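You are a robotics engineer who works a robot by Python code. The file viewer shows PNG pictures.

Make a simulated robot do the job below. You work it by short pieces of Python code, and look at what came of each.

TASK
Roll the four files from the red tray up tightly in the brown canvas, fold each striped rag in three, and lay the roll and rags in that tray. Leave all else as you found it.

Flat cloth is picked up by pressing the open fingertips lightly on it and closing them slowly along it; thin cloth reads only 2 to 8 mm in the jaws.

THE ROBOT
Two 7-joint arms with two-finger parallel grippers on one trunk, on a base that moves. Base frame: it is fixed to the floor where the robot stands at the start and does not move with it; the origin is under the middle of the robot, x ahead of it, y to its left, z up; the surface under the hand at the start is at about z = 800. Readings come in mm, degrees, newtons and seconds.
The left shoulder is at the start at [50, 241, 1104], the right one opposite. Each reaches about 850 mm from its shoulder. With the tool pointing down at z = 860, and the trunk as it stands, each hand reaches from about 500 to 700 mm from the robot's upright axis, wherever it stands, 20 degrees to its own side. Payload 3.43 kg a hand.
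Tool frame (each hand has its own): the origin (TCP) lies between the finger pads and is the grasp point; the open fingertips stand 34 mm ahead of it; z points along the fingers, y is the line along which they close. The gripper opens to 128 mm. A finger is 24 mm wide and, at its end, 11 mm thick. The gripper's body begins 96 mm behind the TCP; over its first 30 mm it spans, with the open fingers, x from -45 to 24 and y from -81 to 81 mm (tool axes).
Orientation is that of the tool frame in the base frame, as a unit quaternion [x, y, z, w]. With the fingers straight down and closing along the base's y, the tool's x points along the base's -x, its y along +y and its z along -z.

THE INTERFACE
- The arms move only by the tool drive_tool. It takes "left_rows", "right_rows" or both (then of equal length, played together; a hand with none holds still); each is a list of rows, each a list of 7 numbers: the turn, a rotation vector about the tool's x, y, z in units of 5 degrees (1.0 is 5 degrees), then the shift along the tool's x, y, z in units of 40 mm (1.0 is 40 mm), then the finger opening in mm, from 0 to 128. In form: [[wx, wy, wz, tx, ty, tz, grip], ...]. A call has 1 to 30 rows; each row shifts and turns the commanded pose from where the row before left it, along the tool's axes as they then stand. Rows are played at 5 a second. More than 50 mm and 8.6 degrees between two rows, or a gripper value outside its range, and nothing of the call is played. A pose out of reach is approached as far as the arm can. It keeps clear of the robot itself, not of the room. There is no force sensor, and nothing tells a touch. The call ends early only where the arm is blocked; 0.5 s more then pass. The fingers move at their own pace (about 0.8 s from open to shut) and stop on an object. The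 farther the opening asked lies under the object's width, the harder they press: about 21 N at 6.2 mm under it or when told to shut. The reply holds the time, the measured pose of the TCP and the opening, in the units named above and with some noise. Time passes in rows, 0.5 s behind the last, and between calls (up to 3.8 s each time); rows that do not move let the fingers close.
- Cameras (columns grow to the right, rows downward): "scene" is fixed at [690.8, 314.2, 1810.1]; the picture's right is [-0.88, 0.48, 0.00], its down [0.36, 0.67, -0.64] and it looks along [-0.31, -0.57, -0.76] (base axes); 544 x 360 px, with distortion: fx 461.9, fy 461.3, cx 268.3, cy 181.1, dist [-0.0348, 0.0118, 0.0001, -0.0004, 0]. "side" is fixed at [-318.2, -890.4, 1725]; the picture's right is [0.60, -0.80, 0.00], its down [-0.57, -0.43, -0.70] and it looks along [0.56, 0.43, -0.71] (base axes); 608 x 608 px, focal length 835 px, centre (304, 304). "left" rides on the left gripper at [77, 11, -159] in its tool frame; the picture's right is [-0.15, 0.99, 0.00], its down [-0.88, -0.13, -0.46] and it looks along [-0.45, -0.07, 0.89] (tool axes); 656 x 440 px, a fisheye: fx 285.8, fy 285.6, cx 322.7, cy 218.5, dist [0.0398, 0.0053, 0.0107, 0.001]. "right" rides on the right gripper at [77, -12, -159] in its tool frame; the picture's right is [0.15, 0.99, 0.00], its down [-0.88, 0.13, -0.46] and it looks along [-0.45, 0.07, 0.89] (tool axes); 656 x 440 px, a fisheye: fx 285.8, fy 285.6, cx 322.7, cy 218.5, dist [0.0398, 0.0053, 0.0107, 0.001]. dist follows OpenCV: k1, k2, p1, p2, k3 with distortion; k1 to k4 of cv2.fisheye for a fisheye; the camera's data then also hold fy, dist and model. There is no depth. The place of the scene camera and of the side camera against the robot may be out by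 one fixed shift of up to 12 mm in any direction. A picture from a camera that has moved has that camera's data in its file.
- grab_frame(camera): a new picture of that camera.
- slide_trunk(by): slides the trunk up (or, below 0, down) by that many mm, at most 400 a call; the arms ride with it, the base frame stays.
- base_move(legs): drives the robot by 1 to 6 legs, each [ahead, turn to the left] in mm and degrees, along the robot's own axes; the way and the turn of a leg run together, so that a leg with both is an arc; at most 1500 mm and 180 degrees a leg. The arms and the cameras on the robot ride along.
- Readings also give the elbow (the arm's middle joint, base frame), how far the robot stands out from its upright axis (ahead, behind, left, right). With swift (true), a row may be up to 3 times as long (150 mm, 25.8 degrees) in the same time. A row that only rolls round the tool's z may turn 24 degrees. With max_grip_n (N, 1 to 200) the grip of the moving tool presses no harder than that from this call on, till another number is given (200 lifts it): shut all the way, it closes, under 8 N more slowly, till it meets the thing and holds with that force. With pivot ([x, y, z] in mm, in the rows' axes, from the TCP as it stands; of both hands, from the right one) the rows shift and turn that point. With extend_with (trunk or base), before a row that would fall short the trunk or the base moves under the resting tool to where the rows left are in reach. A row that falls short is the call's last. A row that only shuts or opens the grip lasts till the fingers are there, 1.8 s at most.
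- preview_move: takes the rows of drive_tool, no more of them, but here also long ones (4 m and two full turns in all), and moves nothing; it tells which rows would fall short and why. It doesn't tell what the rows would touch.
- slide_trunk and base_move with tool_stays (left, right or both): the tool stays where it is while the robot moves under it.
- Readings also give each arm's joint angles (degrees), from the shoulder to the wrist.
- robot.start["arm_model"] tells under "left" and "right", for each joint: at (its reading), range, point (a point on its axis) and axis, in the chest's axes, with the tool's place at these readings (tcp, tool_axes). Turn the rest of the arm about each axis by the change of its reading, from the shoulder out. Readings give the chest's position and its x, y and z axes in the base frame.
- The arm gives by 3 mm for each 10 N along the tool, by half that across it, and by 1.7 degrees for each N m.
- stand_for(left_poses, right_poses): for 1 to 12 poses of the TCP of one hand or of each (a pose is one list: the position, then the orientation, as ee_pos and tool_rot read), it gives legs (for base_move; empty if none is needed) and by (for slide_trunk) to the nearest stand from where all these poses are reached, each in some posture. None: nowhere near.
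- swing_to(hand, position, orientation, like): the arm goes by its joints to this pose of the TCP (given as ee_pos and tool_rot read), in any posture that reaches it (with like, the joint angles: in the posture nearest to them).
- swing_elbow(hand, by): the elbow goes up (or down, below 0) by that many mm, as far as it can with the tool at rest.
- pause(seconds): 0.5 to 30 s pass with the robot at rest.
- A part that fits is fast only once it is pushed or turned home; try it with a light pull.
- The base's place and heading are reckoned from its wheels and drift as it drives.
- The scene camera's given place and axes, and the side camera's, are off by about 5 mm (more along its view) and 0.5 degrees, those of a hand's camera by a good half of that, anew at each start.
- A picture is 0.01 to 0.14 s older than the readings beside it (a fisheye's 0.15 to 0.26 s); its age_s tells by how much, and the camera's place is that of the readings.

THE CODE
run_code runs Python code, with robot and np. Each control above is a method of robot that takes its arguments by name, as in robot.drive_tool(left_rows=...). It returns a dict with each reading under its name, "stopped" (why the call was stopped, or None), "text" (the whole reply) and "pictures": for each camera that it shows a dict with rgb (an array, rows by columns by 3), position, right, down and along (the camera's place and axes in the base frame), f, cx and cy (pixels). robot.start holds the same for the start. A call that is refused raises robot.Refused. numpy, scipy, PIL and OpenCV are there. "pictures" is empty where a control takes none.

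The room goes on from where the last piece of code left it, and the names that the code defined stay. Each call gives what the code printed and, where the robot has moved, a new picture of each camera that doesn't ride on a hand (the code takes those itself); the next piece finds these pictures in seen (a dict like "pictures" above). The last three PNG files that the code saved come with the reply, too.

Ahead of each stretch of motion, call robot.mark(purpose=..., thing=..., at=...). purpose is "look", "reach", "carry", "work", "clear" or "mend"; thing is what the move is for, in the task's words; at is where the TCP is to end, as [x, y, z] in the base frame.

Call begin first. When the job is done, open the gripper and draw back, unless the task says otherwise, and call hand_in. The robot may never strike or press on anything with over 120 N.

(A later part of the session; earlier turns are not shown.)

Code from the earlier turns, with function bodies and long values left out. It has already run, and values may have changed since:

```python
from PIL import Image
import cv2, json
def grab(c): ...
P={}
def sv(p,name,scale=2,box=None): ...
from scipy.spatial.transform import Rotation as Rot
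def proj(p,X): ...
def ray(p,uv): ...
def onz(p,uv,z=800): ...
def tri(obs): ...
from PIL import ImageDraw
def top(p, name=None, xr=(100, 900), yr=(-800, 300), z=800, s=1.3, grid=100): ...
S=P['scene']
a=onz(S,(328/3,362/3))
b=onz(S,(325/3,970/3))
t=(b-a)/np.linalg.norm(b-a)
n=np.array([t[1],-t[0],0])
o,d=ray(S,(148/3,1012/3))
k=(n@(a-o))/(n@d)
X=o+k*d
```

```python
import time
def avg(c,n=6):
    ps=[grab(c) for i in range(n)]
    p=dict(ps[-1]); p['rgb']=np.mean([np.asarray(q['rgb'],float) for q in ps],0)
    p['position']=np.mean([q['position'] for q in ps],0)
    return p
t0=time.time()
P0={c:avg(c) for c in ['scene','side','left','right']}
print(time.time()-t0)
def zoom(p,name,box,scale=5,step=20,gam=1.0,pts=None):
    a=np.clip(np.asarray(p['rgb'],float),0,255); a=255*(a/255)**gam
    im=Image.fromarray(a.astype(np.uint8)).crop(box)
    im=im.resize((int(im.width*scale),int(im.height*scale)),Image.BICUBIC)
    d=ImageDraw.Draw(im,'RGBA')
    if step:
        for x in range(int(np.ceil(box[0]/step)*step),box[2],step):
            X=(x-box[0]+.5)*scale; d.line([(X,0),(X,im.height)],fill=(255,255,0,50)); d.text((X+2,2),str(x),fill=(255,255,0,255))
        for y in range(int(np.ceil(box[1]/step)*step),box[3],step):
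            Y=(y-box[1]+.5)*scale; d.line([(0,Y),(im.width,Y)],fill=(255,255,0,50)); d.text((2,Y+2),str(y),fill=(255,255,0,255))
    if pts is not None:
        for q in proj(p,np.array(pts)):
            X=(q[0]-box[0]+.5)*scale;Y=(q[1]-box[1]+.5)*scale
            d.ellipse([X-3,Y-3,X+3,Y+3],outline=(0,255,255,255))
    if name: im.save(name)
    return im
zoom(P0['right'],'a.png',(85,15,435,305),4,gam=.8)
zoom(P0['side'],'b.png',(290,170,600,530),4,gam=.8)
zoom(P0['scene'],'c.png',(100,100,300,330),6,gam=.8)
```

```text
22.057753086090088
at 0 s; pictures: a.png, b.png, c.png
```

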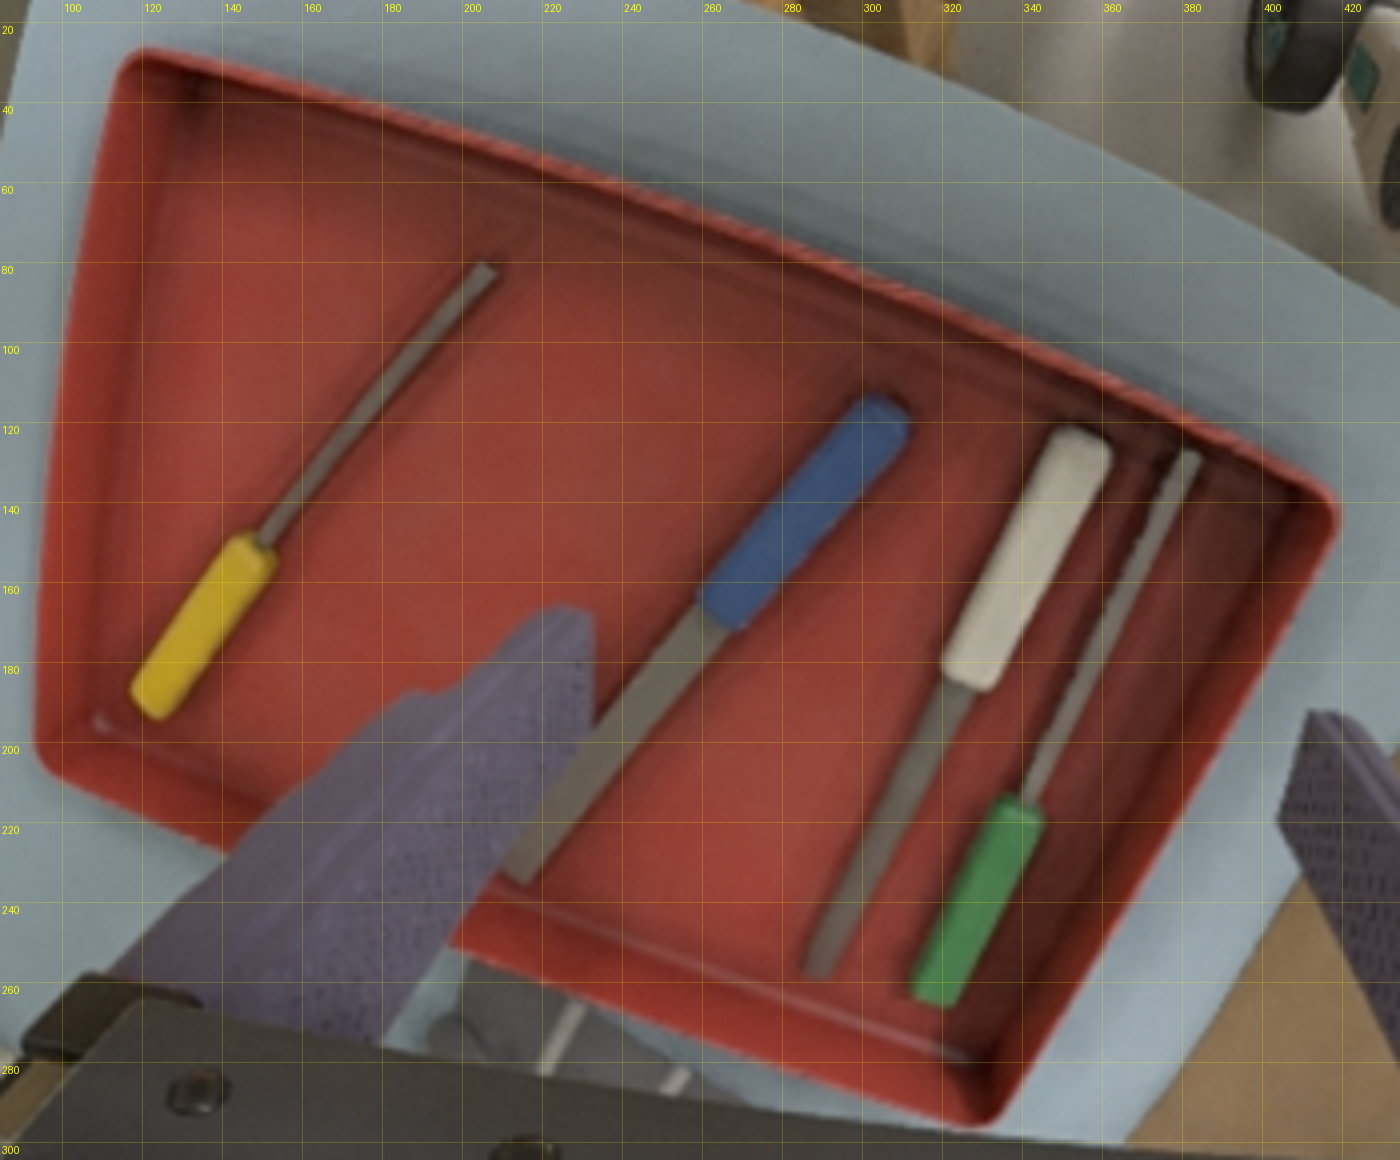

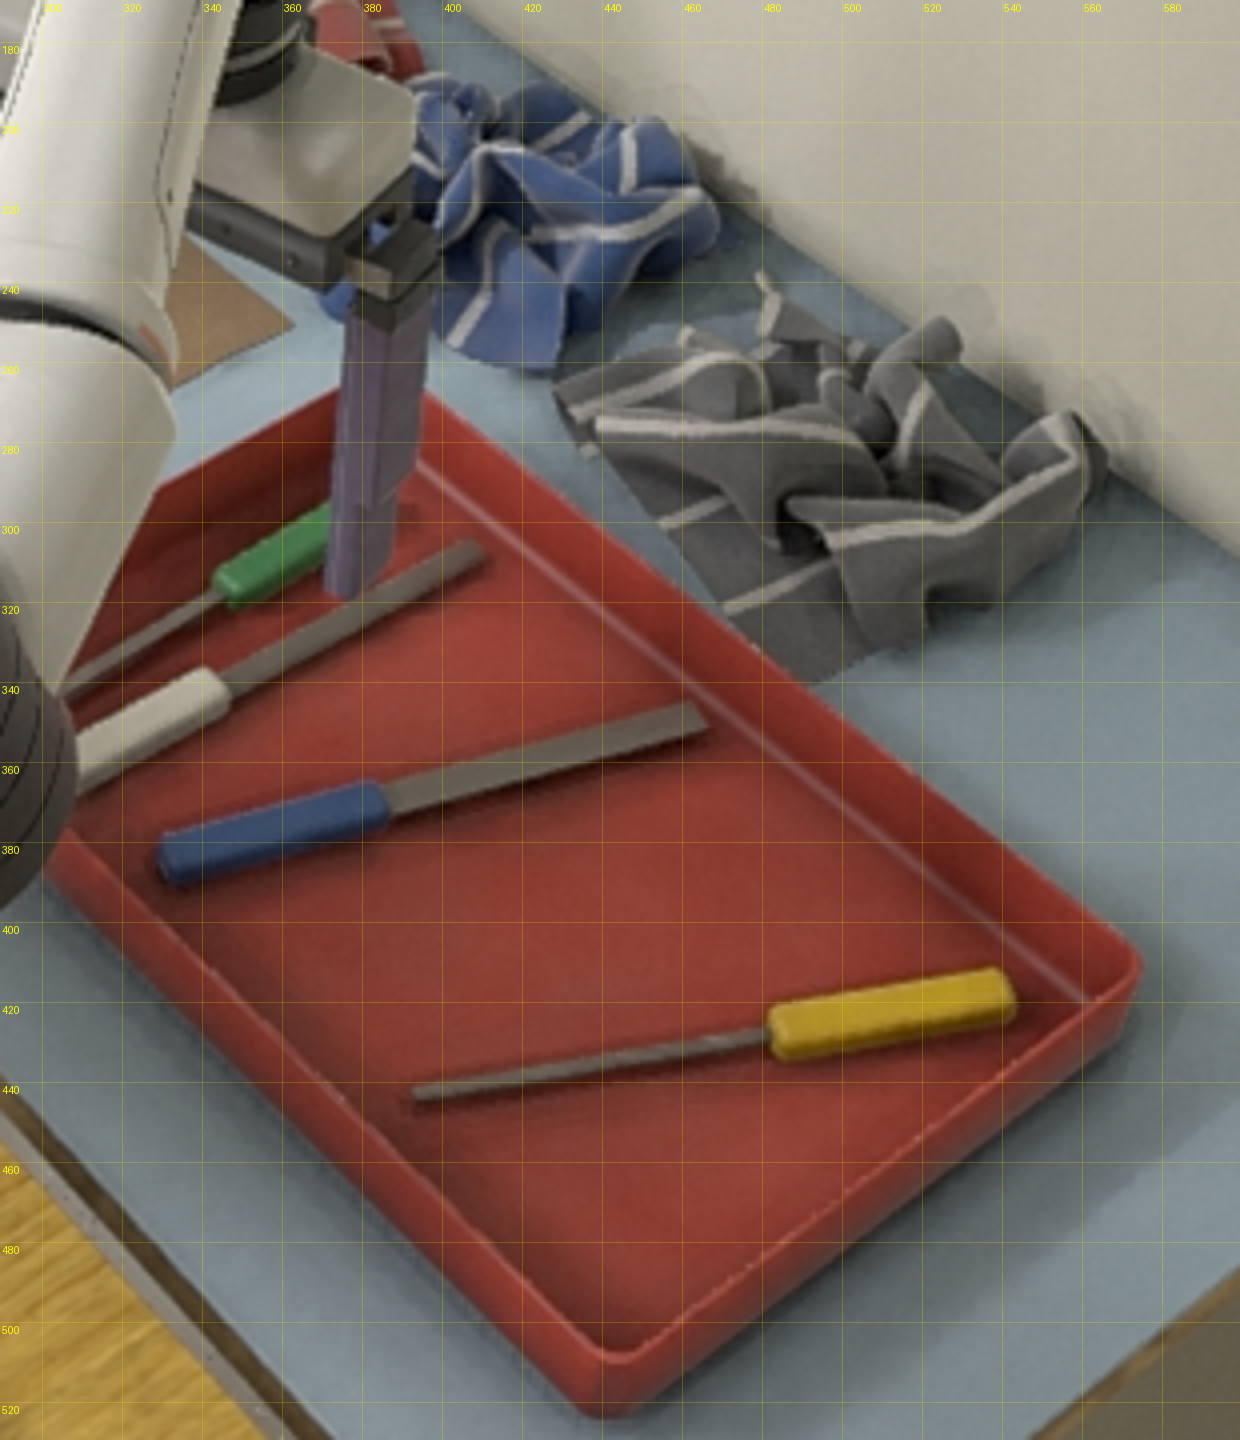

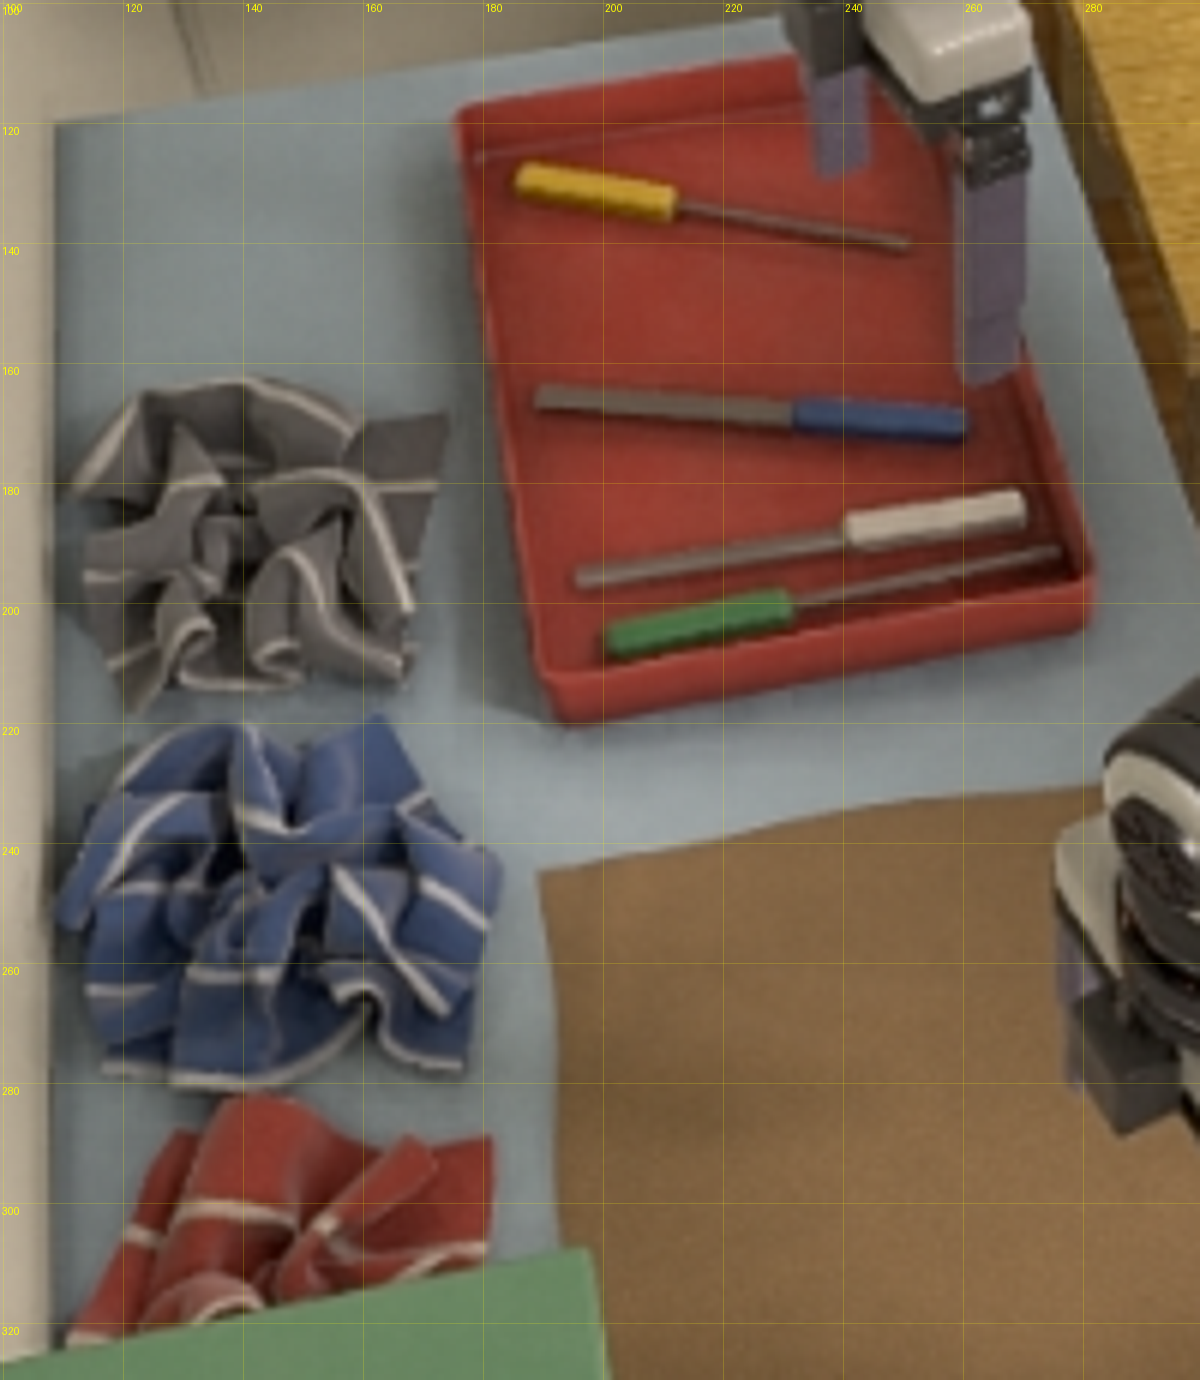

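```python
Rr,Sd,Sc,Lf=P0['right'],P0['side'],P0['scene'],P0['left']
obs={
'y_tip':[(Rr,(206.5,82)),(Sd,(392.8,443.3)),(Sc,(250.8,140.3))],
'y_j':[(Rr,(150.2,151.5)),(Sd,(483.3,427.5)),(Sc,(212.3,133.3))],
'y_end':[(Rr,(120.8,190.8)),(Sd,(541.5,417)),(Sc,(185.7,129.2))],
'b_tip':[(Rr,(213.3,233.8)),(Sd,(465.3,348)),(Sc,(189,165.5))],
'b_j':[(Rr,(265,167.5)),(Sd,(385.8,368.8)),(Sc,(231.7,168.2))],
'b_end':[(Rr,(307,117)),(Sd,(330.3,383.3)),(Sc,(260.8,169.8))],
'w_tip':[(Rr,(288.8,258.8)),(Sd,(409.5,307)),(Sc,(195.7,195.8))],
'w_j':[(Rr,(325.8,184)),(Sd,(344.5,340.8)),(Sc,(240.3,187.8))],
'w_end':[(Rr,(356.3,123.3)),(Sc,(270.5,184))],
'g_tip':[(Rr,(382,127.8)),(Sc,(276.2,191))],
'g_j':[(Rr,(340.8,214.5)),(Sd,(345,317)),(Sc,(231.5,200.3))],
'g_end':[(Rr,(317.5,264.5)),(Sc,(200.5,205.8))],
'tray_fr':[(Rr,(94,205)),(Sd,(574,409)),(Sc,(175.5,117))],
'tray_nr':[(Rr,(117.5,28.5)),(Sd,(443,509.5))],
'tray_nl':[(Rr,(417,141)),(Sc,(281,196))],
'tray_fl':[(Rr,(332,295)),(Sc,(190.3,211))],
}
for k,o in obs.items(): print(k,*tri(o))
zoom(Lf,'a.png',(90,40,420,310),4,gam=.8)
zoom(Rr,'b.png',(400,100,656,330),5,gam=.8)
zoom(Sd,'c.png',(80,100,400,330),4,gam=.8)
```

```text
y_tip [ 264.3 -593.2  816.6] [1.4, 2.3, 3.7]
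y_j [ 356.3 -674.5  817.9] [1.9, 4.3, 3.8]
y_end [ 419.7 -730.5  818.4] [0.3, 2.5, 2.2]
b_tip [ 468.6 -585.   816.5] [1.6, 3.6, 2.6]
b_j [ 363.7 -515.5  817.8] [1.9, 3.8, 1.9]
b_end [ 294.3 -470.1  819.7] [1.2, 2.5, 3.3]
w_tip [ 494.1 -474.   813.8] [1.5, 3.4, 2.5]
w_j [ 373.8 -438.1  817.5] [1.0, 2.5, 1.6]
w_end [ 292.3 -412.9  813.3] [1.7, 1.7]
g_tip [ 291.5 -382.   815.1] [2.0, 2.0]
g_j [ 413.7 -411.2  816.5] [1.6, 2.8, 1.8]
g_end [ 494.8 -430.7  818.3] [0.1, 0.1]
tray_fr [ 434.5 -764.2  847. ] [1.6, 2.0, 0.9]
tray_nr [ 203.6 -702.8  843.8] [0.8, 0.8]
tray_nl [ 296.6 -344.5  837.5] [0.9, 0.9]
tray_fl [ 528.8 -406.2  844.2] [2.2, 2.2]
at 0 s; pictures: a.png, b.png, c.png
```

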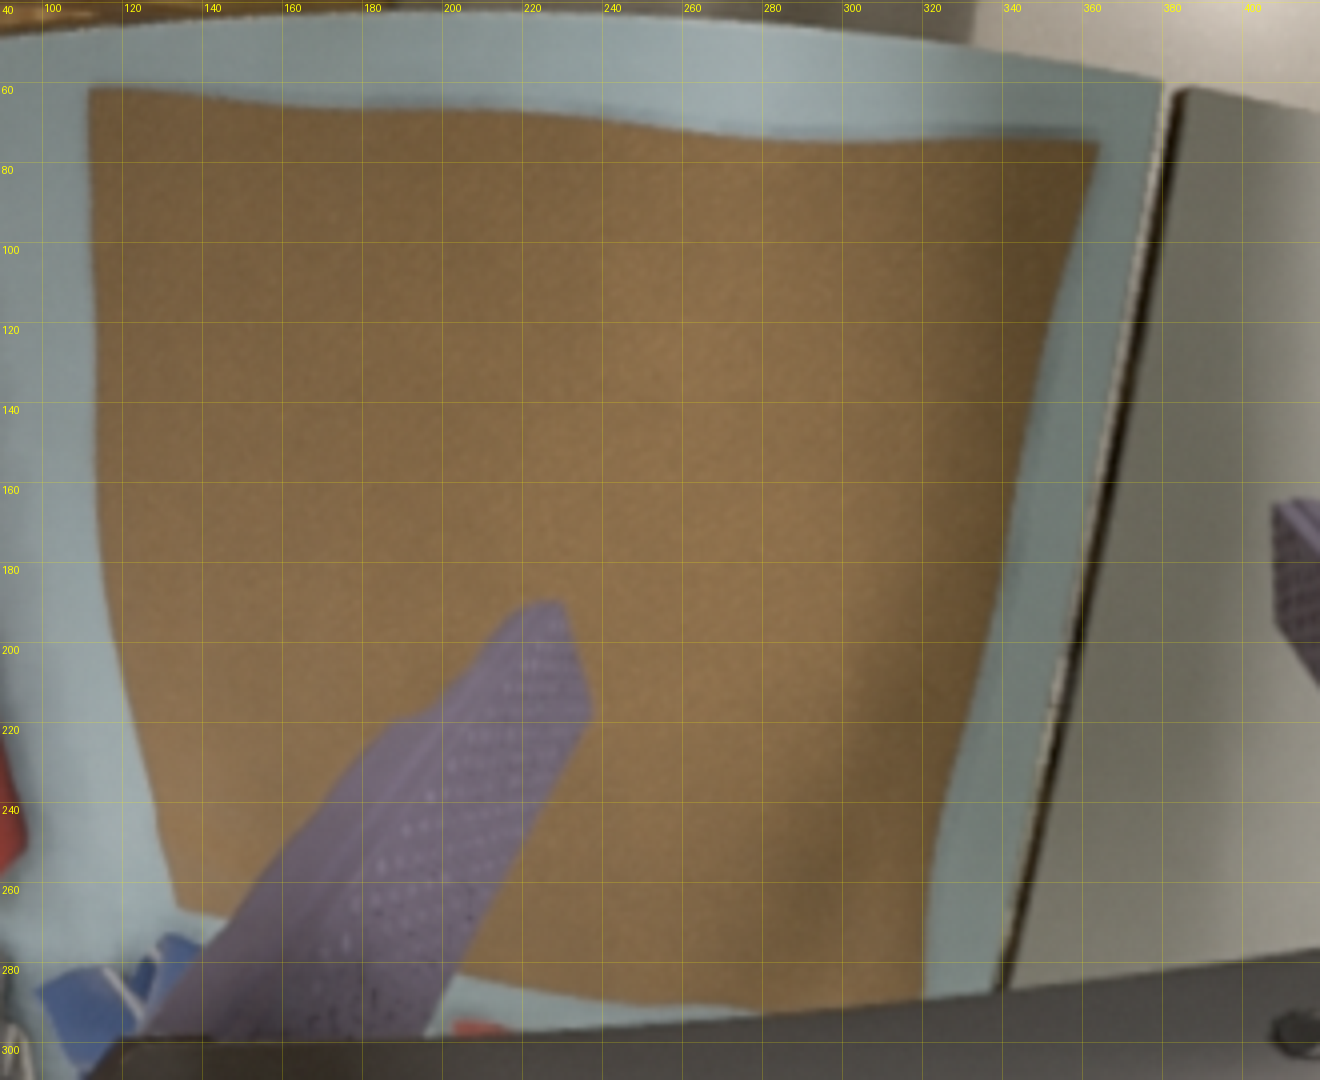

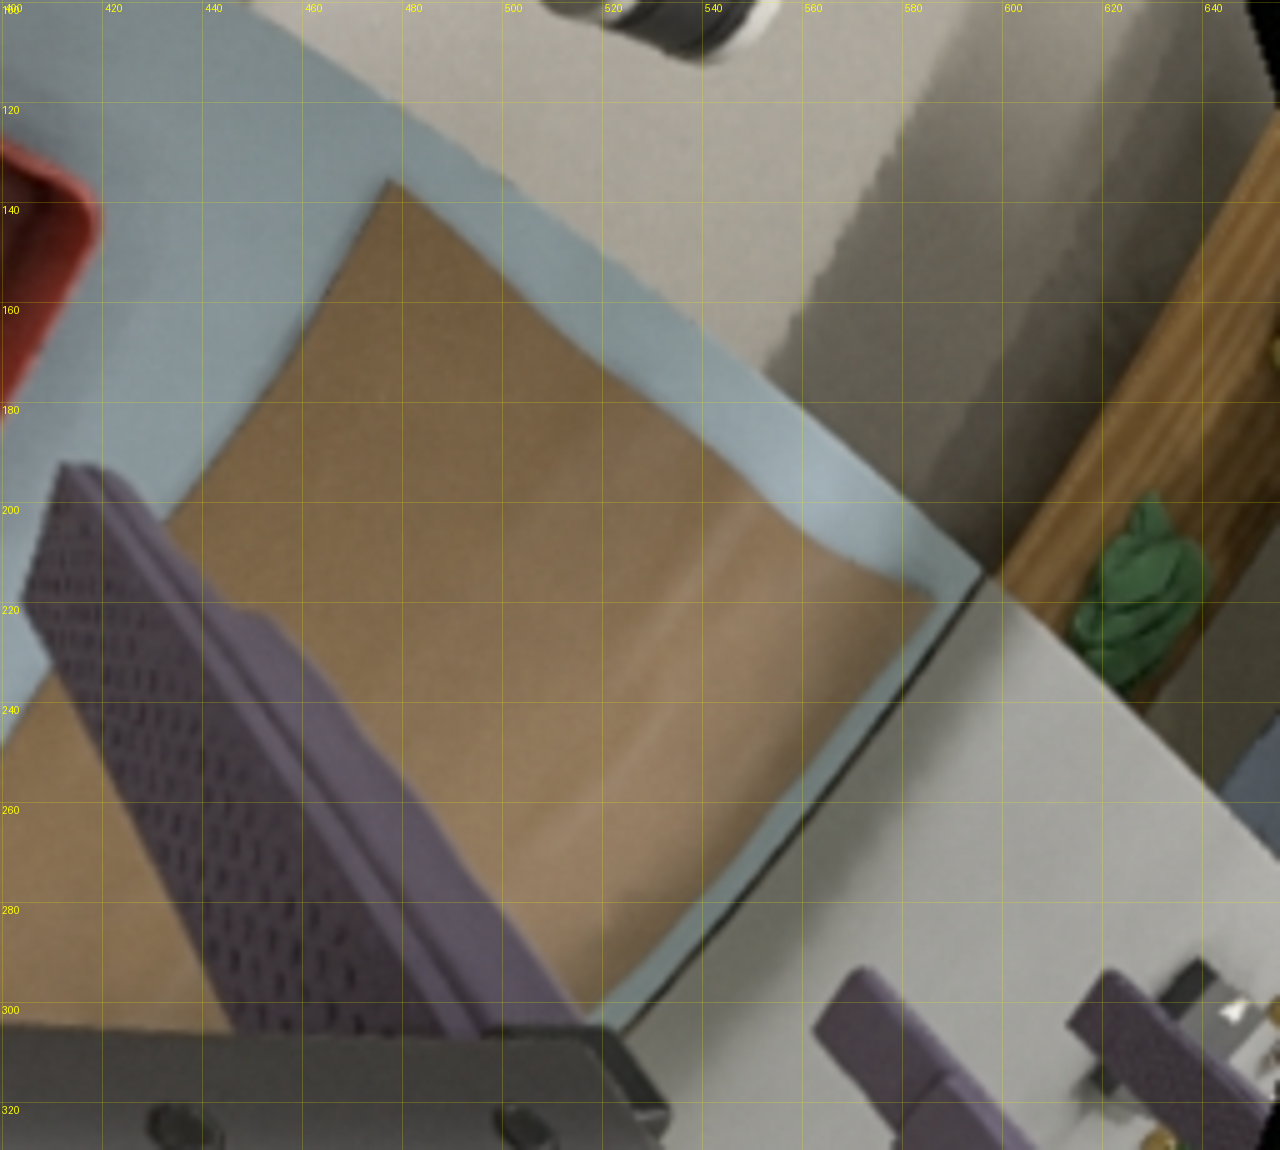

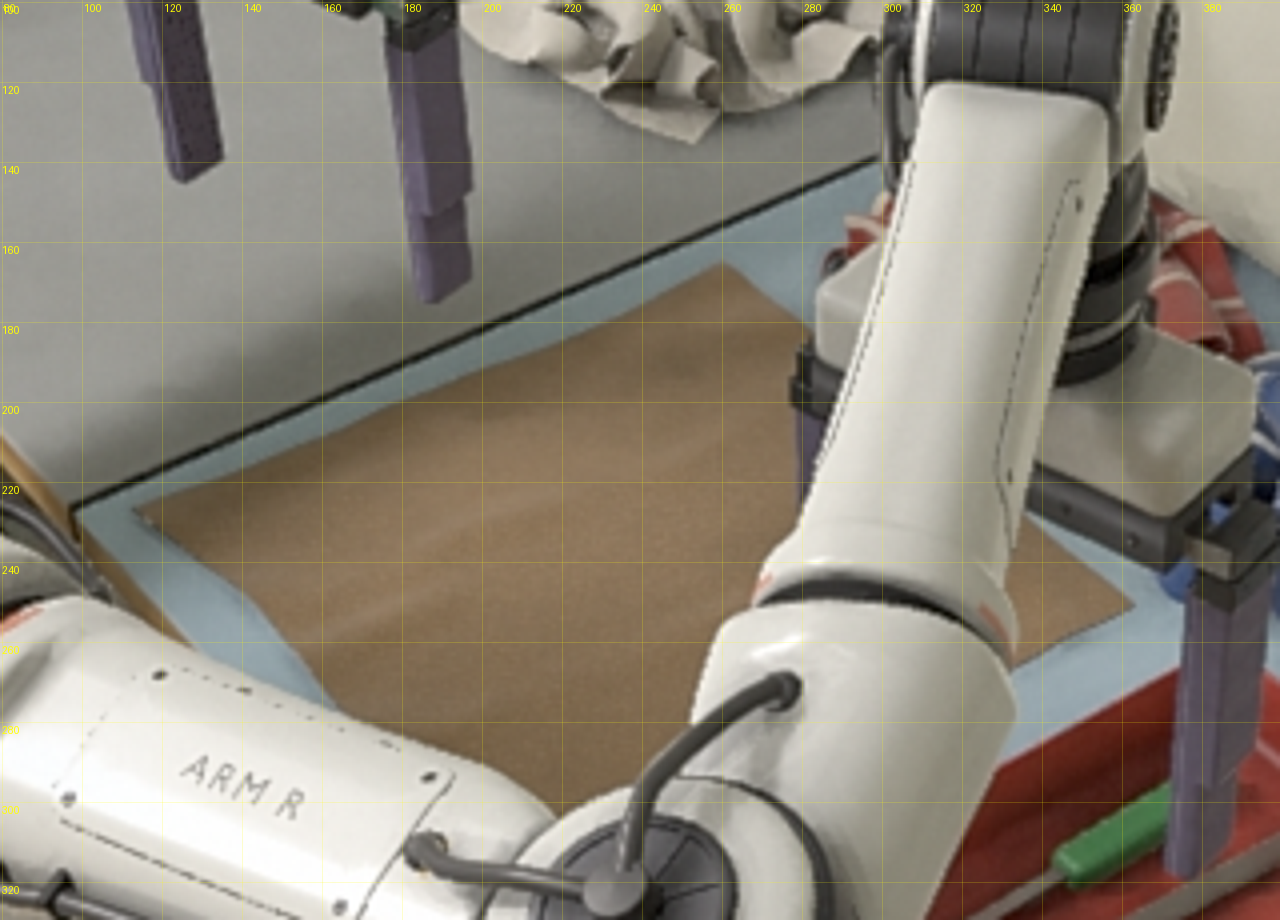

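```python
from scipy.optimize import least_squares
obs.update({
'cNR':[(Lf,(111.8,61.5)),(Rr,(477.1,135.1))],
'cNL':[(Lf,(364.8,75.3)),(Rr,(587.3,219.1)),(Sd,(112.3,227)),(Sc,(339.5,336.2))],
'cFR':[(Lf,(133.8,266.5)),(Sd,(363.3,250.8)),(Sc,(189.2,244.8))],
'tNL':[(Lf,(380.5,59.5)),(Rr,(596.3,213.5)),(Sd,(98.3,227.5)),(Sc,(349.5,341.5))],
})
for k in ['cNR','cNL','cFR','tNL']: print(k,*tri(obs[k]))
def tips(pos,q,w=128):
    R=Rot.from_quat(q); return np.array([np.array(pos)+R.apply([sx*12,sy*(w/2+o),34]) for sx in(1,-1) for sy in (1,-1) for o in (0,11)])
st=robot.start
TL=tips(st['left_ee_pos'],st['left_tool_rot']);TR=tips(st['right_ee_pos'],st['right_tool_rot'])
def cat(ims,name,vert=False):
    if vert:
        o=Image.new('RGB',(max(i.width for i in ims),sum(i.height for i in ims)));y=0
        for i in ims:o.paste(i,(0,y));y+=i.height
    else:
        o=Image.new('RGB',(sum(i.width for i in ims),max(i.height for i in ims)));x=0
        for i in ims:o.paste(i,(x,0));x+=i.width
    if name:o.save(name)
    return o
A=np.vstack([TL,TR])
cat([cat([zoom(Lf,None,(190,170,260,240),9,10,.7,A),zoom(Lf,None,(390,150,460,220),9,10,.7,A)],None),cat([zoom(Rr,None,(190,150,260,220),9,10,.7,A),zoom(Rr,None,(390,170,460,240),9,10,.7,A)],None)],'a.png',True)
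cat([cat([zoom(Sd,None,(110,120,210,190),8,10,.7,A),zoom(Sd,None,(350,270,420,340),8,10,.7,A)],None),cat([zoom(Sc,None,(220,110,290,180),8,10,.7,A),zoom(Sc,None,(290,290,360,360),8,10,.7,A)],None)],'b.png',True)
```

```text
cNR [ 275.8 -251.6  803.9] [0.5, 0.5]
cNL [360.6  39.2 802.5] [2.3, 4.0, 2.9, 3.0]
cFR [ 565.9 -341.9  804.4] [3.2, 3.1, 2.0]
tNL [346.3  59.  801. ] [3.4, 4.3, 3.0, 4.0]
at 0 s; pictures: a.png, b.png
```

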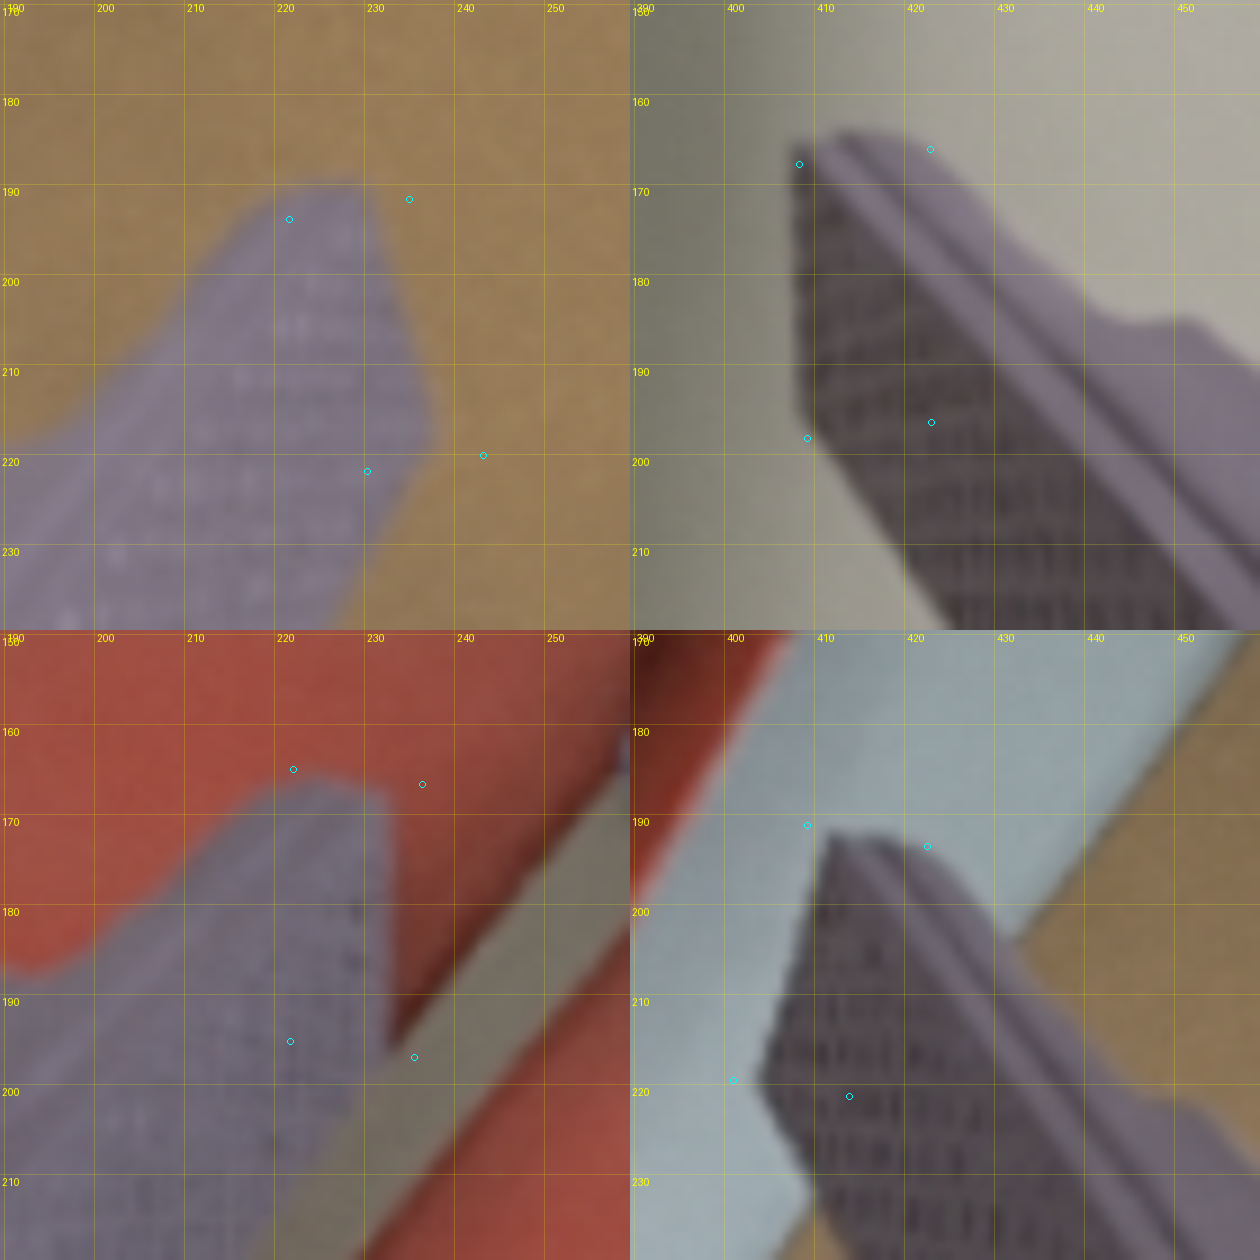

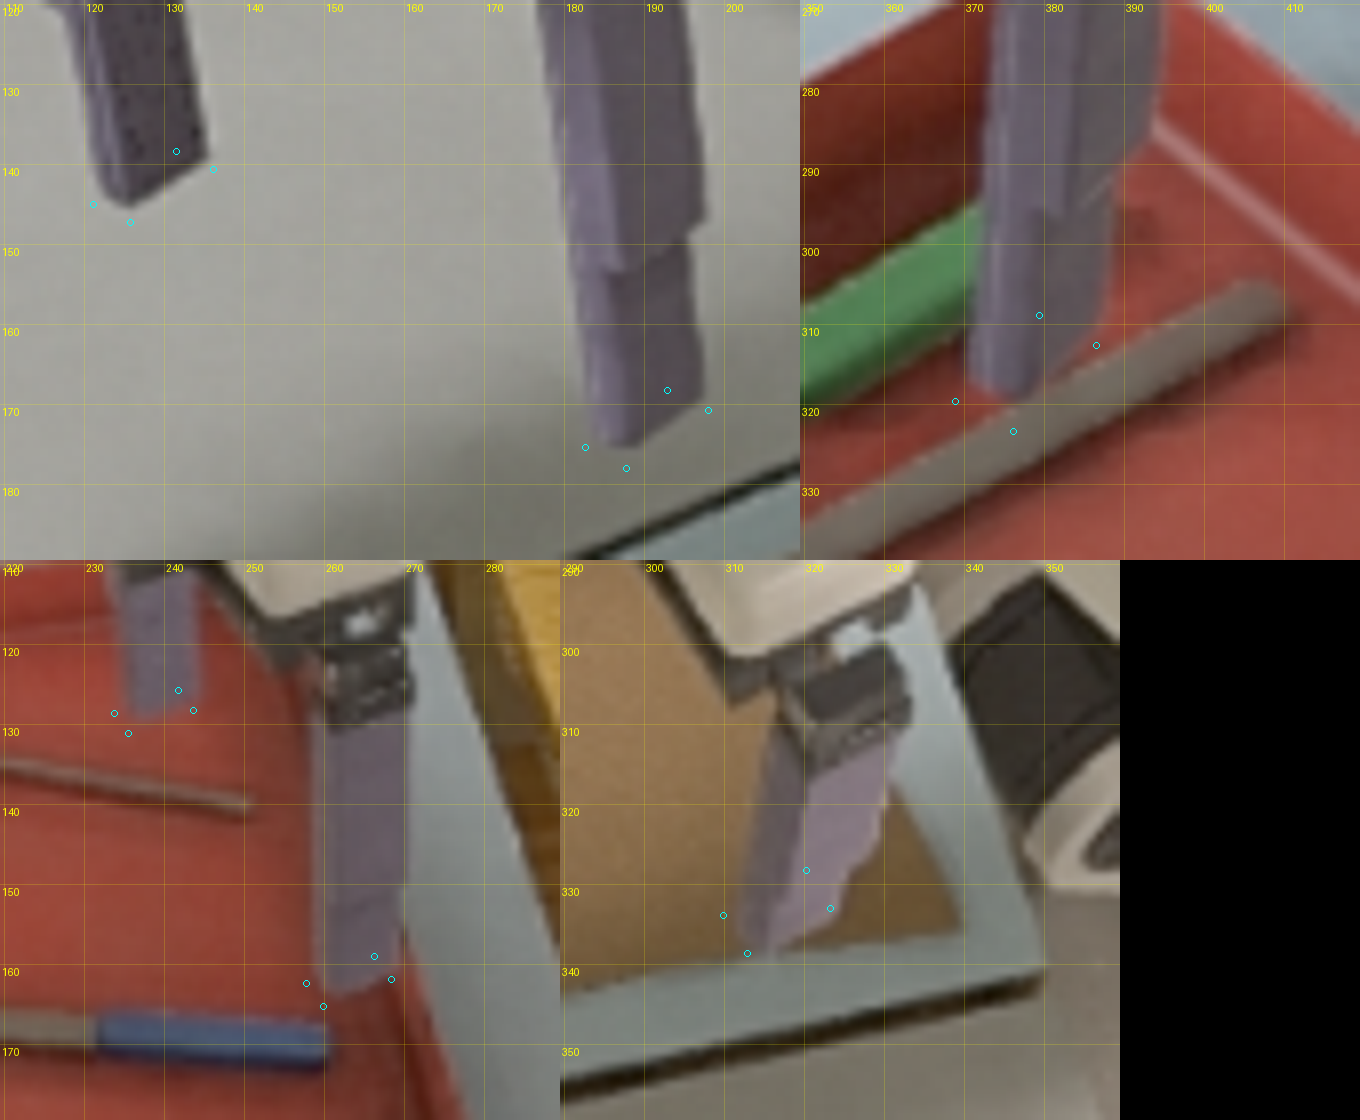

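```python
def corr_apply(p,c):
    # c: rotvec (rad) and shift (mm) in the camera's own axes
    M=np.stack([p['right'],p['down'],p['along']],1).astype(float)
    M2=M@Rot.from_rotvec(c[:3]).as_matrix()
    q=dict(p); q['right'],q['down'],q['along']=M2.T; q['position']=np.asarray(p['position'],float)+M@c[3:]
    return q
names=['scene','side','left','right']
idof={id(P0[n]):n for n in names}
known=[('left','L',(1,-1,0),(230.3,190)),('left','L',(-1,-1,0),(238,217)),('left','L',(1,1,0),(407.5,165.3)),('left','L',(-1,1,0),(408,195.5)),
('right','R',(1,-1,0),(232.8,167.8)),('right','R',(-1,-1,0),(233,196.5)),('right','R',(1,1,0),(411.5,192)),('right','R',(-1,1,0),(403.5,219.5)),
('side','L',(1,1,0),(125.5,145.3)),('side','L',(-1,1,0),(135.5,139)),('side','L',(1,-1,1),(187,175.5)),('side','L',(-1,-1,1),(197.5,169)),
('side','R',(1,-1,1),(376.5,319.5)),('side','R',(-1,-1,1),(386.5,310)),
('scene','R',(-1,1,1),(260.5,164)),('scene','R',(1,1,1),(269,161)),('scene','L',(-1,1,1),(315.5,338.7)),('scene','L',(1,1,1),(324,333.5))]
keys=[k for k in obs if not k.startswith('tray')]
X0=np.array([tri(obs[k])[0] for k in keys])
def res(x):
    C={n:corr_apply(P0[n],x[6*i:6*i+6]) for i,n in enumerate(names)}
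    w,hw,zt,th=x[24:28]; X=x[28:].reshape(-1,3); r=[]
    for k,Xk in zip(keys,X):
        s=0.5 if k[0] in 'ct' else 1.0
        for p,uv in obs[k]: r+=list((proj(C[idof[id(p)]],Xk)-uv)/s)
    for c,h,(sx,sy,o),uv in known:
        hn='left' if h=='L' else 'right'
        Xk=np.array(st[hn+'_ee_pos'])+Rot.from_quat(st[hn+'_tool_rot']).apply([sx*hw,sy*(w+o*th),zt])
        r+=list((proj(C[c],Xk)-uv)/0.7)
    for i,n in enumerate(names):
        a,b=((0.007,7) if i<2 else (0.004,2))
        r+=list(x[6*i:6*i+3]/a)+list(x[6*i+3:6*i+6]/b)
    r+=[(w-65)/2,(hw-12)/.7,(zt-34)/.7,(th-9)/2]
    return np.array(r)
x0=np.r_[np.zeros(24),65,12,34,9,X0.ravel()]
sol=least_squares(res,x0,x_scale=np.r_[np.tile([.01]*3+[5]*3,4),np.ones(4),np.ones(X0.size)])
CORR={n:sol.x[6*i:6*i+6] for i,n in enumerate(names)}
np.set_printoptions(precision=3,suppress=True,linewidth=160)
for n in names: print(n,np.degrees(CORR[n][:3]),CORR[n][3:])
print(sol.x[24:28],np.sqrt(np.mean(sol.fun**2)))
PT=dict(zip(keys,sol.x[28:].reshape(-1,3)))
for k in keys: print(k,PT[k].round(1))
C0={n:corr_apply(P0[n],CORR[n]) for n in names}
for k in obs:
    if k.startswith('tray'): print(k,*tri([(C0[idof[id(p)]],uv) for p,uv in obs[k]]))
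print(onz(C0['side'],(260.3,165),803))
# table front edge
e=[onz(C0['left'],(380.5,59.5),800),onz(C0['right'],(596.3,213.5),800),onz(C0['side'],(1036/2.3,1398/2.3),800),onz(C0['scene'],(108.7,120),800),onz(C0['scene'],(108,323),800)]
print(np.array(e))
```

```text
scene [-0.039  0.046 -0.271] [-4.111 -0.499  5.146]
side [-0.006 -0.099  0.236] [0.62  2.629 2.996]
left [-0.169  0.147 -0.096] [1.788 1.342 1.697]
right [-0.002 -0.424  0.272] [ 1.7   -0.255  2.923]
[65.    11.428 33.481  8.319] 0.5054949939952001
y_tip [ 264.9 -593.7  813.4]
y_j [ 357.5 -675.6  813.2]
y_end [ 419.1 -731.2  815.6]
b_tip [ 469.8 -585.9  812.1]
b_j [ 364.1 -515.7  814.3]
b_end [ 295.1 -470.7  817.4]
w_tip [ 495.4 -474.7  810. ]
w_j [ 374.3 -438.4  814.5]
w_end [ 294.7 -413.9  812.9]
g_tip [ 294.3 -383.4  814.8]
g_j [ 413.8 -412.1  814.3]
g_end [ 496.3 -432.2  815.4]
cNR [ 278.7 -251.5  800.4]
cNL [362.7  38.9 800.1]
cFR [ 567.7 -341.5  801.9]
tNL [347.9  58.2 799.1]
tray_fr [ 434.8 -765.3  843. ] [1.3, 1.4, 1.9]
tray_nr [ 201.9 -702.1  841. ] [0.1, 0.1]
tray_nl [ 298.7 -345.8  837.4] [0.2, 0.2]
tray_fl [ 530.4 -407.9  841.4] [2.3, 2.3]
[650.502 -54.053 803.   ]
[[ 347.479   57.96   800.   ]
 [ 347.608   57.877  800.   ]
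 [ 120.7   -764.624  800.   ]
 [ 619.797 -902.835  800.   ]
 [ 809.516 -234.886  800.   ]]
at 0 s; pictures: none, as the robot has not moved
```

```python
from scipy.interpolate import PchipInterpolator, CubicHermiteSpline
RW=Rot.from_euler('z',-16,degrees=True); OW=np.zeros(3)
def toB(p): return RW.apply(p)+OW
def toW(p): return RW.inv().apply(np.asarray(p,float)-OW)
RD=Rot.from_matrix(np.diag([1,-1,-1.]))
def oriW(psi,th=0,sg=0):
    return Rot.from_euler('x',sg,degrees=True)*Rot.from_euler('y',-th,degrees=True)*Rot.from_euler('z',psi,degrees=True)*RD
def s2pose(s):
    R=RW*oriW(*s[3:6]); return toB(np.array(s[:3],float))-R.apply([0,0,34]),R
def pose2s(p,R,psi_hint=0):
    tip=toW(np.array(p)+R.apply([0,0,34])); a=(RW.inv()*R*RD.inv()).as_euler('XYZ',degrees=True)
    psi=a[2]+360*np.round((psi_hint-a[2])/360)
    return np.r_[tip,psi,-a[1],a[0]]
def mkrows(p,R,states):
    rows=[]
    for s in states:
        p2,R2=s2pose(s)
        rows.append([float(x) for x in np.r_[np.degrees((R.inv()*R2).as_rotvec())/5,R.inv().apply(p2-p)/40,np.clip(s[6],0,128)]])
        p,R=p2,R2
    return rows
AM=robot.start['arm_model']
def fk(h,q):
    m=AM[h]; R=Rot.identity(); t=np.zeros(3); pts=[]
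    for i in range(7):
        pt=np.array(m['point'][i]); ax=np.array(m['axis'][i]); ax=ax/np.linalg.norm(ax)
        pts.append(R.apply(pt)+t)
        Ri=Rot.from_rotvec(ax*np.radians(q[i]-m['at'][i]))
        t=t+R.apply(pt-Ri.apply(pt)); R=R*Ri
    return R.apply(m['tcp'])+t,R*Rot.from_matrix(np.array(m['tool_axes']).T),np.array(pts)
last=robot.start
def meas(h,r=None):
    r=r or last; return np.array(r[h+'_ee_pos']),Rot.from_quat(r[h+'_tool_rot'])
# hypothetical: robot at W (70,10) facing u -> same as W = base shifted
RW0,OW0=RW,OW
RW=Rot.identity(); OW=np.array([-70,-10,0.])
def pv(**kw):
    a={}
    for h,S in kw.items():
        p,R=meas(h); a[h+'_rows']=mkrows(p,R,S)
    try:
        r=robot.preview_move(**a); return r['text']
    except robot.Refused as e: return 'REFUSED '+str(e)
L=[[500,60,900,180,0,0,60],[500,100,900,270,0,0,60],[500,100,900,360,0,0,60],[626,90,800,360,0,0,60],[532,57,860,450,0,0,60],[532,57,803,450,-15,0,60],[540,57,815,450,20,0,60],[545,57,815,450,58,0,60],[480,90,850,450,0,0,60],[350,100,800,450,0,0,60]]
Rr_=[[450,-300,900,180,0,0,60],[500,-200,900,90,0,0,60],[500,-150,900,0,0,0,60],[626,-126,800,0,0,0,60],[532,-93,860,-90,0,0,60],[532,-93,803,-90,-15,0,60],[540,-93,815,-90,20,0,60],[545,-93,815,-90,58,0,60],[480,-130,850,-90,0,0,60],[350,-140,800,-90,0,0,60]]
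print(pv(left=L,right=Rr_))
RW,OW=RW0,OW0
for k in PT: print(k,toW(PT[k]).round(1))
```

```text
left hand would fall short: row 8, 9, 10 (row 8: joint 5, 7 at its end (1 is at the shoulder); short by 8.0 mm and 15.0 degrees; another posture of the arm reaches the last pose; with extend_with the robot looks for a place from which the rows are in reach)
right hand would fall short: row 4, 5, 6, 7, 8, 9, 10 (row 4: joint 1, 2 at its end (1 is at the shoulder); short by 113.0 mm and 0.0 degrees; another posture of the arm reaches the last pose; with extend_with the robot looks for a place from which the rows are in reach)
y_tip [ 418.3 -497.7  813.4]
y_j [ 529.9 -550.9  813.2]
y_end [ 604.4 -587.3  815.6]
b_tip [ 613.1 -433.7  812.1]
b_j [ 492.2 -395.4  814.3]
b_end [ 413.4 -371.1  817.4]
w_tip [ 607.  -319.8  810. ]
w_j [ 480.7 -318.2  814.5]
w_end [ 397.3 -316.7  812.9]
g_tip [ 388.6 -287.4  814.8]
g_j [ 511.3 -282.1  814.3]
g_end [ 596.2 -278.7  815.4]
cNR [ 337.3 -164.9  800.4]
cNL [338.  137.4 800.1]
cFR [ 639.8 -171.8  801.9]
tNL [318.4 151.8 799.1]
at 0 s; pictures: scene, side
```

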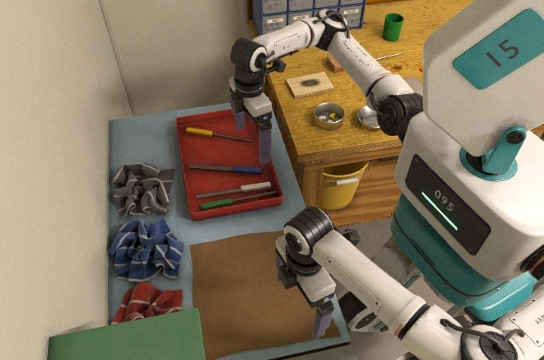

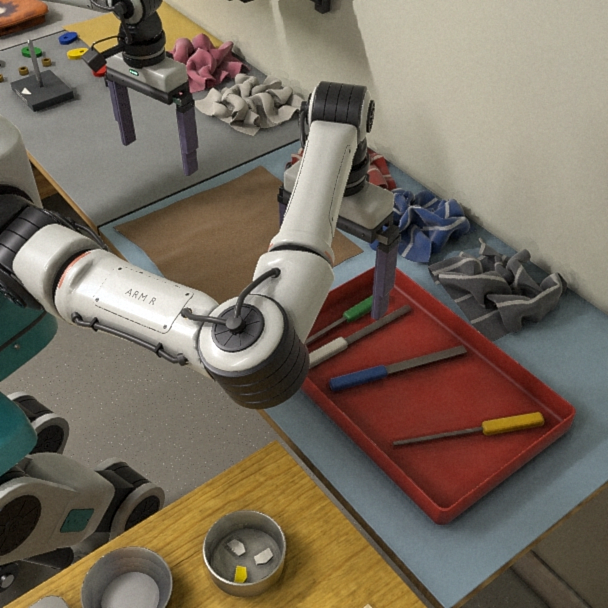

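```python
def rodr(ax,a):
    K=np.array([[0,-ax[2],ax[1]],[ax[2],0,-ax[0]],[-ax[1],ax[0],0]]); return np.eye(3)+np.sin(a)*K+(1-np.cos(a))*K@K
MM={h:dict(pt=np.array(AM[h]['point']),ax=np.array(AM[h]['axis'])/np.linalg.norm(AM[h]['axis'],axis=1)[:,None],at=np.array(AM[h]['at']),rng=np.array(AM[h]['range']),tcp=np.array(AM[h]['tcp']),R=Rot.from_matrix(np.array(AM[h]['tool_axes']).T).as_matrix()) for h in('left','right')}
def fk(h,q):
    m=MM[h];R=np.eye(3);t=np.zeros(3);pts=[];axs=[]
    for i in range(7):
        pts.append(R@m['pt'][i]+t);axs.append(R@m['ax'][i])
        Ri=rodr(m['ax'][i],np.radians(q[i]-m['at'][i])); t=t+R@(m['pt'][i]-Ri@m['pt'][i]);R=R@Ri
    return R@m['tcp']+t,R@m['R'],np.array(pts),np.array(axs)
def ik(h,p,Rt,q0,elz=None,it=60):
    q=np.array(q0,float)
    for k in range(it):
        pp,R,pts,axs=fk(h,q)
        e=np.r_[p-pp,200*Rot.from_matrix(Rt@R.T).as_rotvec()]
        J=np.vstack([np.cross(axs,pp-pts).T,200*axs.T])
        if elz is not None:
            Je=np.cross(axs,pts[3]-pts)[:,2]*(np.arange(7)<3); J=np.vstack([J,.3*Je]); e=np.r_[e,.3*(elz-pts[3][2])]
        if np.linalg.norm(e)<.05: break
        dq=np.degrees(J.T@np.linalg.solve(J@J.T+25*np.eye(len(e)),e)); dq*=min(1,20/np.abs(dq).max()); q+=dq
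    return q,np.linalg.norm(e[:6]),pts
QN=np.array([70,25,-70,70,-80,85,0.])
def chestpose(s,ch):
    # ch=(u,v,z,heading in W)
    Rc=Rot.from_euler('z',ch[3],degrees=True).inv(); R=Rc*oriW(*s[3:6])
    return Rc.apply(np.array(s[:3])-ch[:3])-R.apply([0,0,34]),R.as_matrix()
def scan(h,s,ch,els=(-200,-120,-50,20,100)):
    p,R=chestpose(s,np.array(ch,float)); out=[]
    for ez in els:
        q0=QN.copy(); q0[6]=(s[3]+50 if h=='left' else -s[3]+50); q0[6]=(q0[6]+180)%360-180
        q,e,pts=ik(h,p,R,q0,ez); q=(q+180)%360-180
        mg=np.minimum(q-MM[h]['rng'][:,0],MM[h]['rng'][:,1]-q)
        print('  el',pts[3].round(),'err %.1f'%e,q.round(),'margin %d j%d'%(mg.min(),mg.argmin()+1))
CH=(70,10,1104,0)
for s in [[626,90,800,0,0,0],[532,57,803,90,-20,0],[540,57,815,90,58,0],[600,57,815,90,58,0],[350,100,800,90,0,0]]:
    print('left',s);scan('left',s,CH)
for s in [[532,-93,803,-90,-20,0],[540,-93,815,-90,58,0],[450,-340,805,180,0,0],[520,-545,805,154,0,0]]:
    print('right',s);scan('right',s,CH)
```

```text
left [626, 90, 800, 0, 0, 0]
  el [ 283.  136. -176.] err 28.9 [  50.  -11.  -16.   68. -174.  123.   21.] margin -9 j5
  el [ 335.  265. -120.] err 0.0 [  65.    7.  -50.   66. -130.  109.   43.] margin 5 j6
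  el [351. 299. -50.] err 0.0 [  80.   14.  -79.   66. -103.   94.   51.] margin 21 j6
  el [355. 297.  20.] err 0.0 [  95.   14. -105.   66.  -80.   79.   51.] margin 36 j6
  el [344. 246. 100.] err 0.0 [ 112.    3. -139.   66.  -45.   61.   41.] margin 7 j3
left [532, 57, 803, 90, -20, 0]
  el [ 284.  134. -173.] err 22.3 [  51.  -13.  -19.   64. -158.  137.  124.] margin -21 j6
  el [ 337.  241. -120.] err 0.0 [  65.    3.  -52.   62. -114.  120.  141.] margin -4 j6
  el [355. 272. -50.] err 0.0 [ 80.   9. -82.  62. -86. 103. 144.] margin 11 j6
  el [359. 266.  20.] err 0.0 [  95.    8. -109.   62.  -61.   89.  140.] margin 26 j6
  el [341. 200. 100.] err 0.0 [ 112.   -6. -147.   62.  -21.   74.  123.] margin 0 j3
left [540, 57, 815, 90, 58, 0]
  el [ 265.  342. -200.] err 0.0 [ 47.  23. -85. 127. 171. 103. 173.] margin -6 j5
  el [ 320.  336. -120.] err 0.0 [  67.   21. -103.  127. -176.  104. -167.] margin -11 j5
  el [348. 311. -50.] err 0.0 [  82.   16. -116.  127. -165.  101. -151.] margin 0 j5
  el [359. 268.  20.] err 0.0 [  96.    8. -127.  127. -155.   96. -136.] margin 9 j5
  el [339. 189. 100.] err 0.0 [ 112.   -7. -139.  127. -144.   84. -116.] margin 7 j3
left [600, 57, 815, 90, 58, 0]
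  el [ 266.  341. -200.] err 0.0 [ 46.  22. -77. 118. 174.  94. 167.] margin -9 j5
  el [ 317.  346. -120.] err 0.0 [  66.   23.  -96.  118. -174.   94. -174.] margin -10 j5
  el [344. 329. -50.] err 0.0 [  82.   20. -112.  118. -165.   91. -159.] margin 0 j5
  el [356. 292.  20.] err 0.0 [  96.   12. -125.  118. -156.   86. -144.] margin 7 j5
  el [343. 215. 100.] err 0.0 [ 112.   -3. -141.  118. -147.   75. -124.] margin 6 j3
left [350, 100, 800, 90, 0, 0]
  el [ 266.  340. -200.] err 0.0 [  45.   22.  -57.  134. -116.  125. -179.] margin -10 j6
  el [ 302.  377. -120.] err 0.0 [  63.   30.  -73.  134. -105.  108. -172.] margin 0 j7
  el [319. 388. -50.] err 0.0 [  79.   32.  -88.  134.  -99.   94. -169.] margin 3 j7
  el [326. 382.  20.] err 0.0 [  95.   31. -102.  134.  -94.   80. -167.] margin 4 j7
  el [321. 356. 100.] err 0.0 [ 112.   25. -118.  134.  -87.   63. -167.] margin 4 j7
right [532, -93, 803, -90, -20, 0]
  el [ 286. -158. -184.] err 12.8 [  50.   -8.  -15.   70. -161.  140.  117.] margin -24 j6
  el [ 332. -292. -120.] err 0.0 [  65.   12.  -54.   69. -109.  120.  140.] margin -5 j6
  el [ 346. -320.  -50.] err 0.0 [ 80.  18. -82.  69. -85. 104. 142.] margin 11 j6
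  el [ 351. -314.   20.] err 0.0 [  95.   17. -108.   69.  -64.   90.  138.] margin 25 j6
  el [ 344. -259.  100.] err 0.0 [ 112.    6. -142.   69.  -32.   74.  124.] margin 5 j3
right [540, -93, 815, -90, 58, 0]
  el [ 228. -398. -200.] err 0.0 [ 41.  34. -79. 134. 169.  97. 169.] margin -5 j5
  el [ 289. -399. -120.] err 0.0 [  64.   34. -101.  134.  180.   99. -171.] margin -15 j5
  el [ 326. -375.  -50.] err 0.0 [  82.   29. -118.  134. -171.   98. -155.] margin -7 j5
  el [ 347. -330.   20.] err 0.0 [  96.   19. -131.  134. -163.   94. -138.] margin 1 j5
  el [ 344. -242.  100.] err 0.0 [ 112.    2. -145.  134. -154.   85. -116.] margin 1 j3
right [450, -340, 805, 180, 0, 0]
  el [ 156. -454. -200.] err 0.0 [  23.   44.   -6.  118. -123.  127. -151.] margin -11 j6
  el [ 144. -512. -120.] err 0.0 [  31.   62.  -25.  118. -107.  109. -142.] margin 6 j6
  el [ 143. -533.  -50.] err 0.0 [  56.   73.  -57.  118.  -98.   95. -139.] margin 20 j6
  el [ 148. -535.   20.] err 0.0 [ 106.   75. -114.  118.  -90.   81. -138.] margin 26 j4
  el [ 163. -513.  100.] err 0.0 [ 139.   63. -155.  118.  -80.   64. -139.] margin -7 j3
right [520, -545, 805, 154, 0, 0]
  el [ 258. -376. -187.] err 16.4 [  40.   32.   21.   75. -169.  126.  174.] margin -11 j6
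  el [ 168. -502. -120.] err 0.0 [  38.   58.  -12.   75. -124.  110. -161.] margin 5 j6
  el [ 151. -531.  -50.] err 0.0 [  57.   72.  -51.   75. -102.   95. -155.] margin 17 j7
  el [ 154. -533.   20.] err 0.0 [ 106.   73. -117.   75.  -83.   80. -154.] margin 17 j7
  el [ 183. -503.  100.] err 0.0 [ 134.   59. -167.   75.  -56.   62. -162.] margin -20 j3
at 0 s; pictures: none, as the robot has not moved
```

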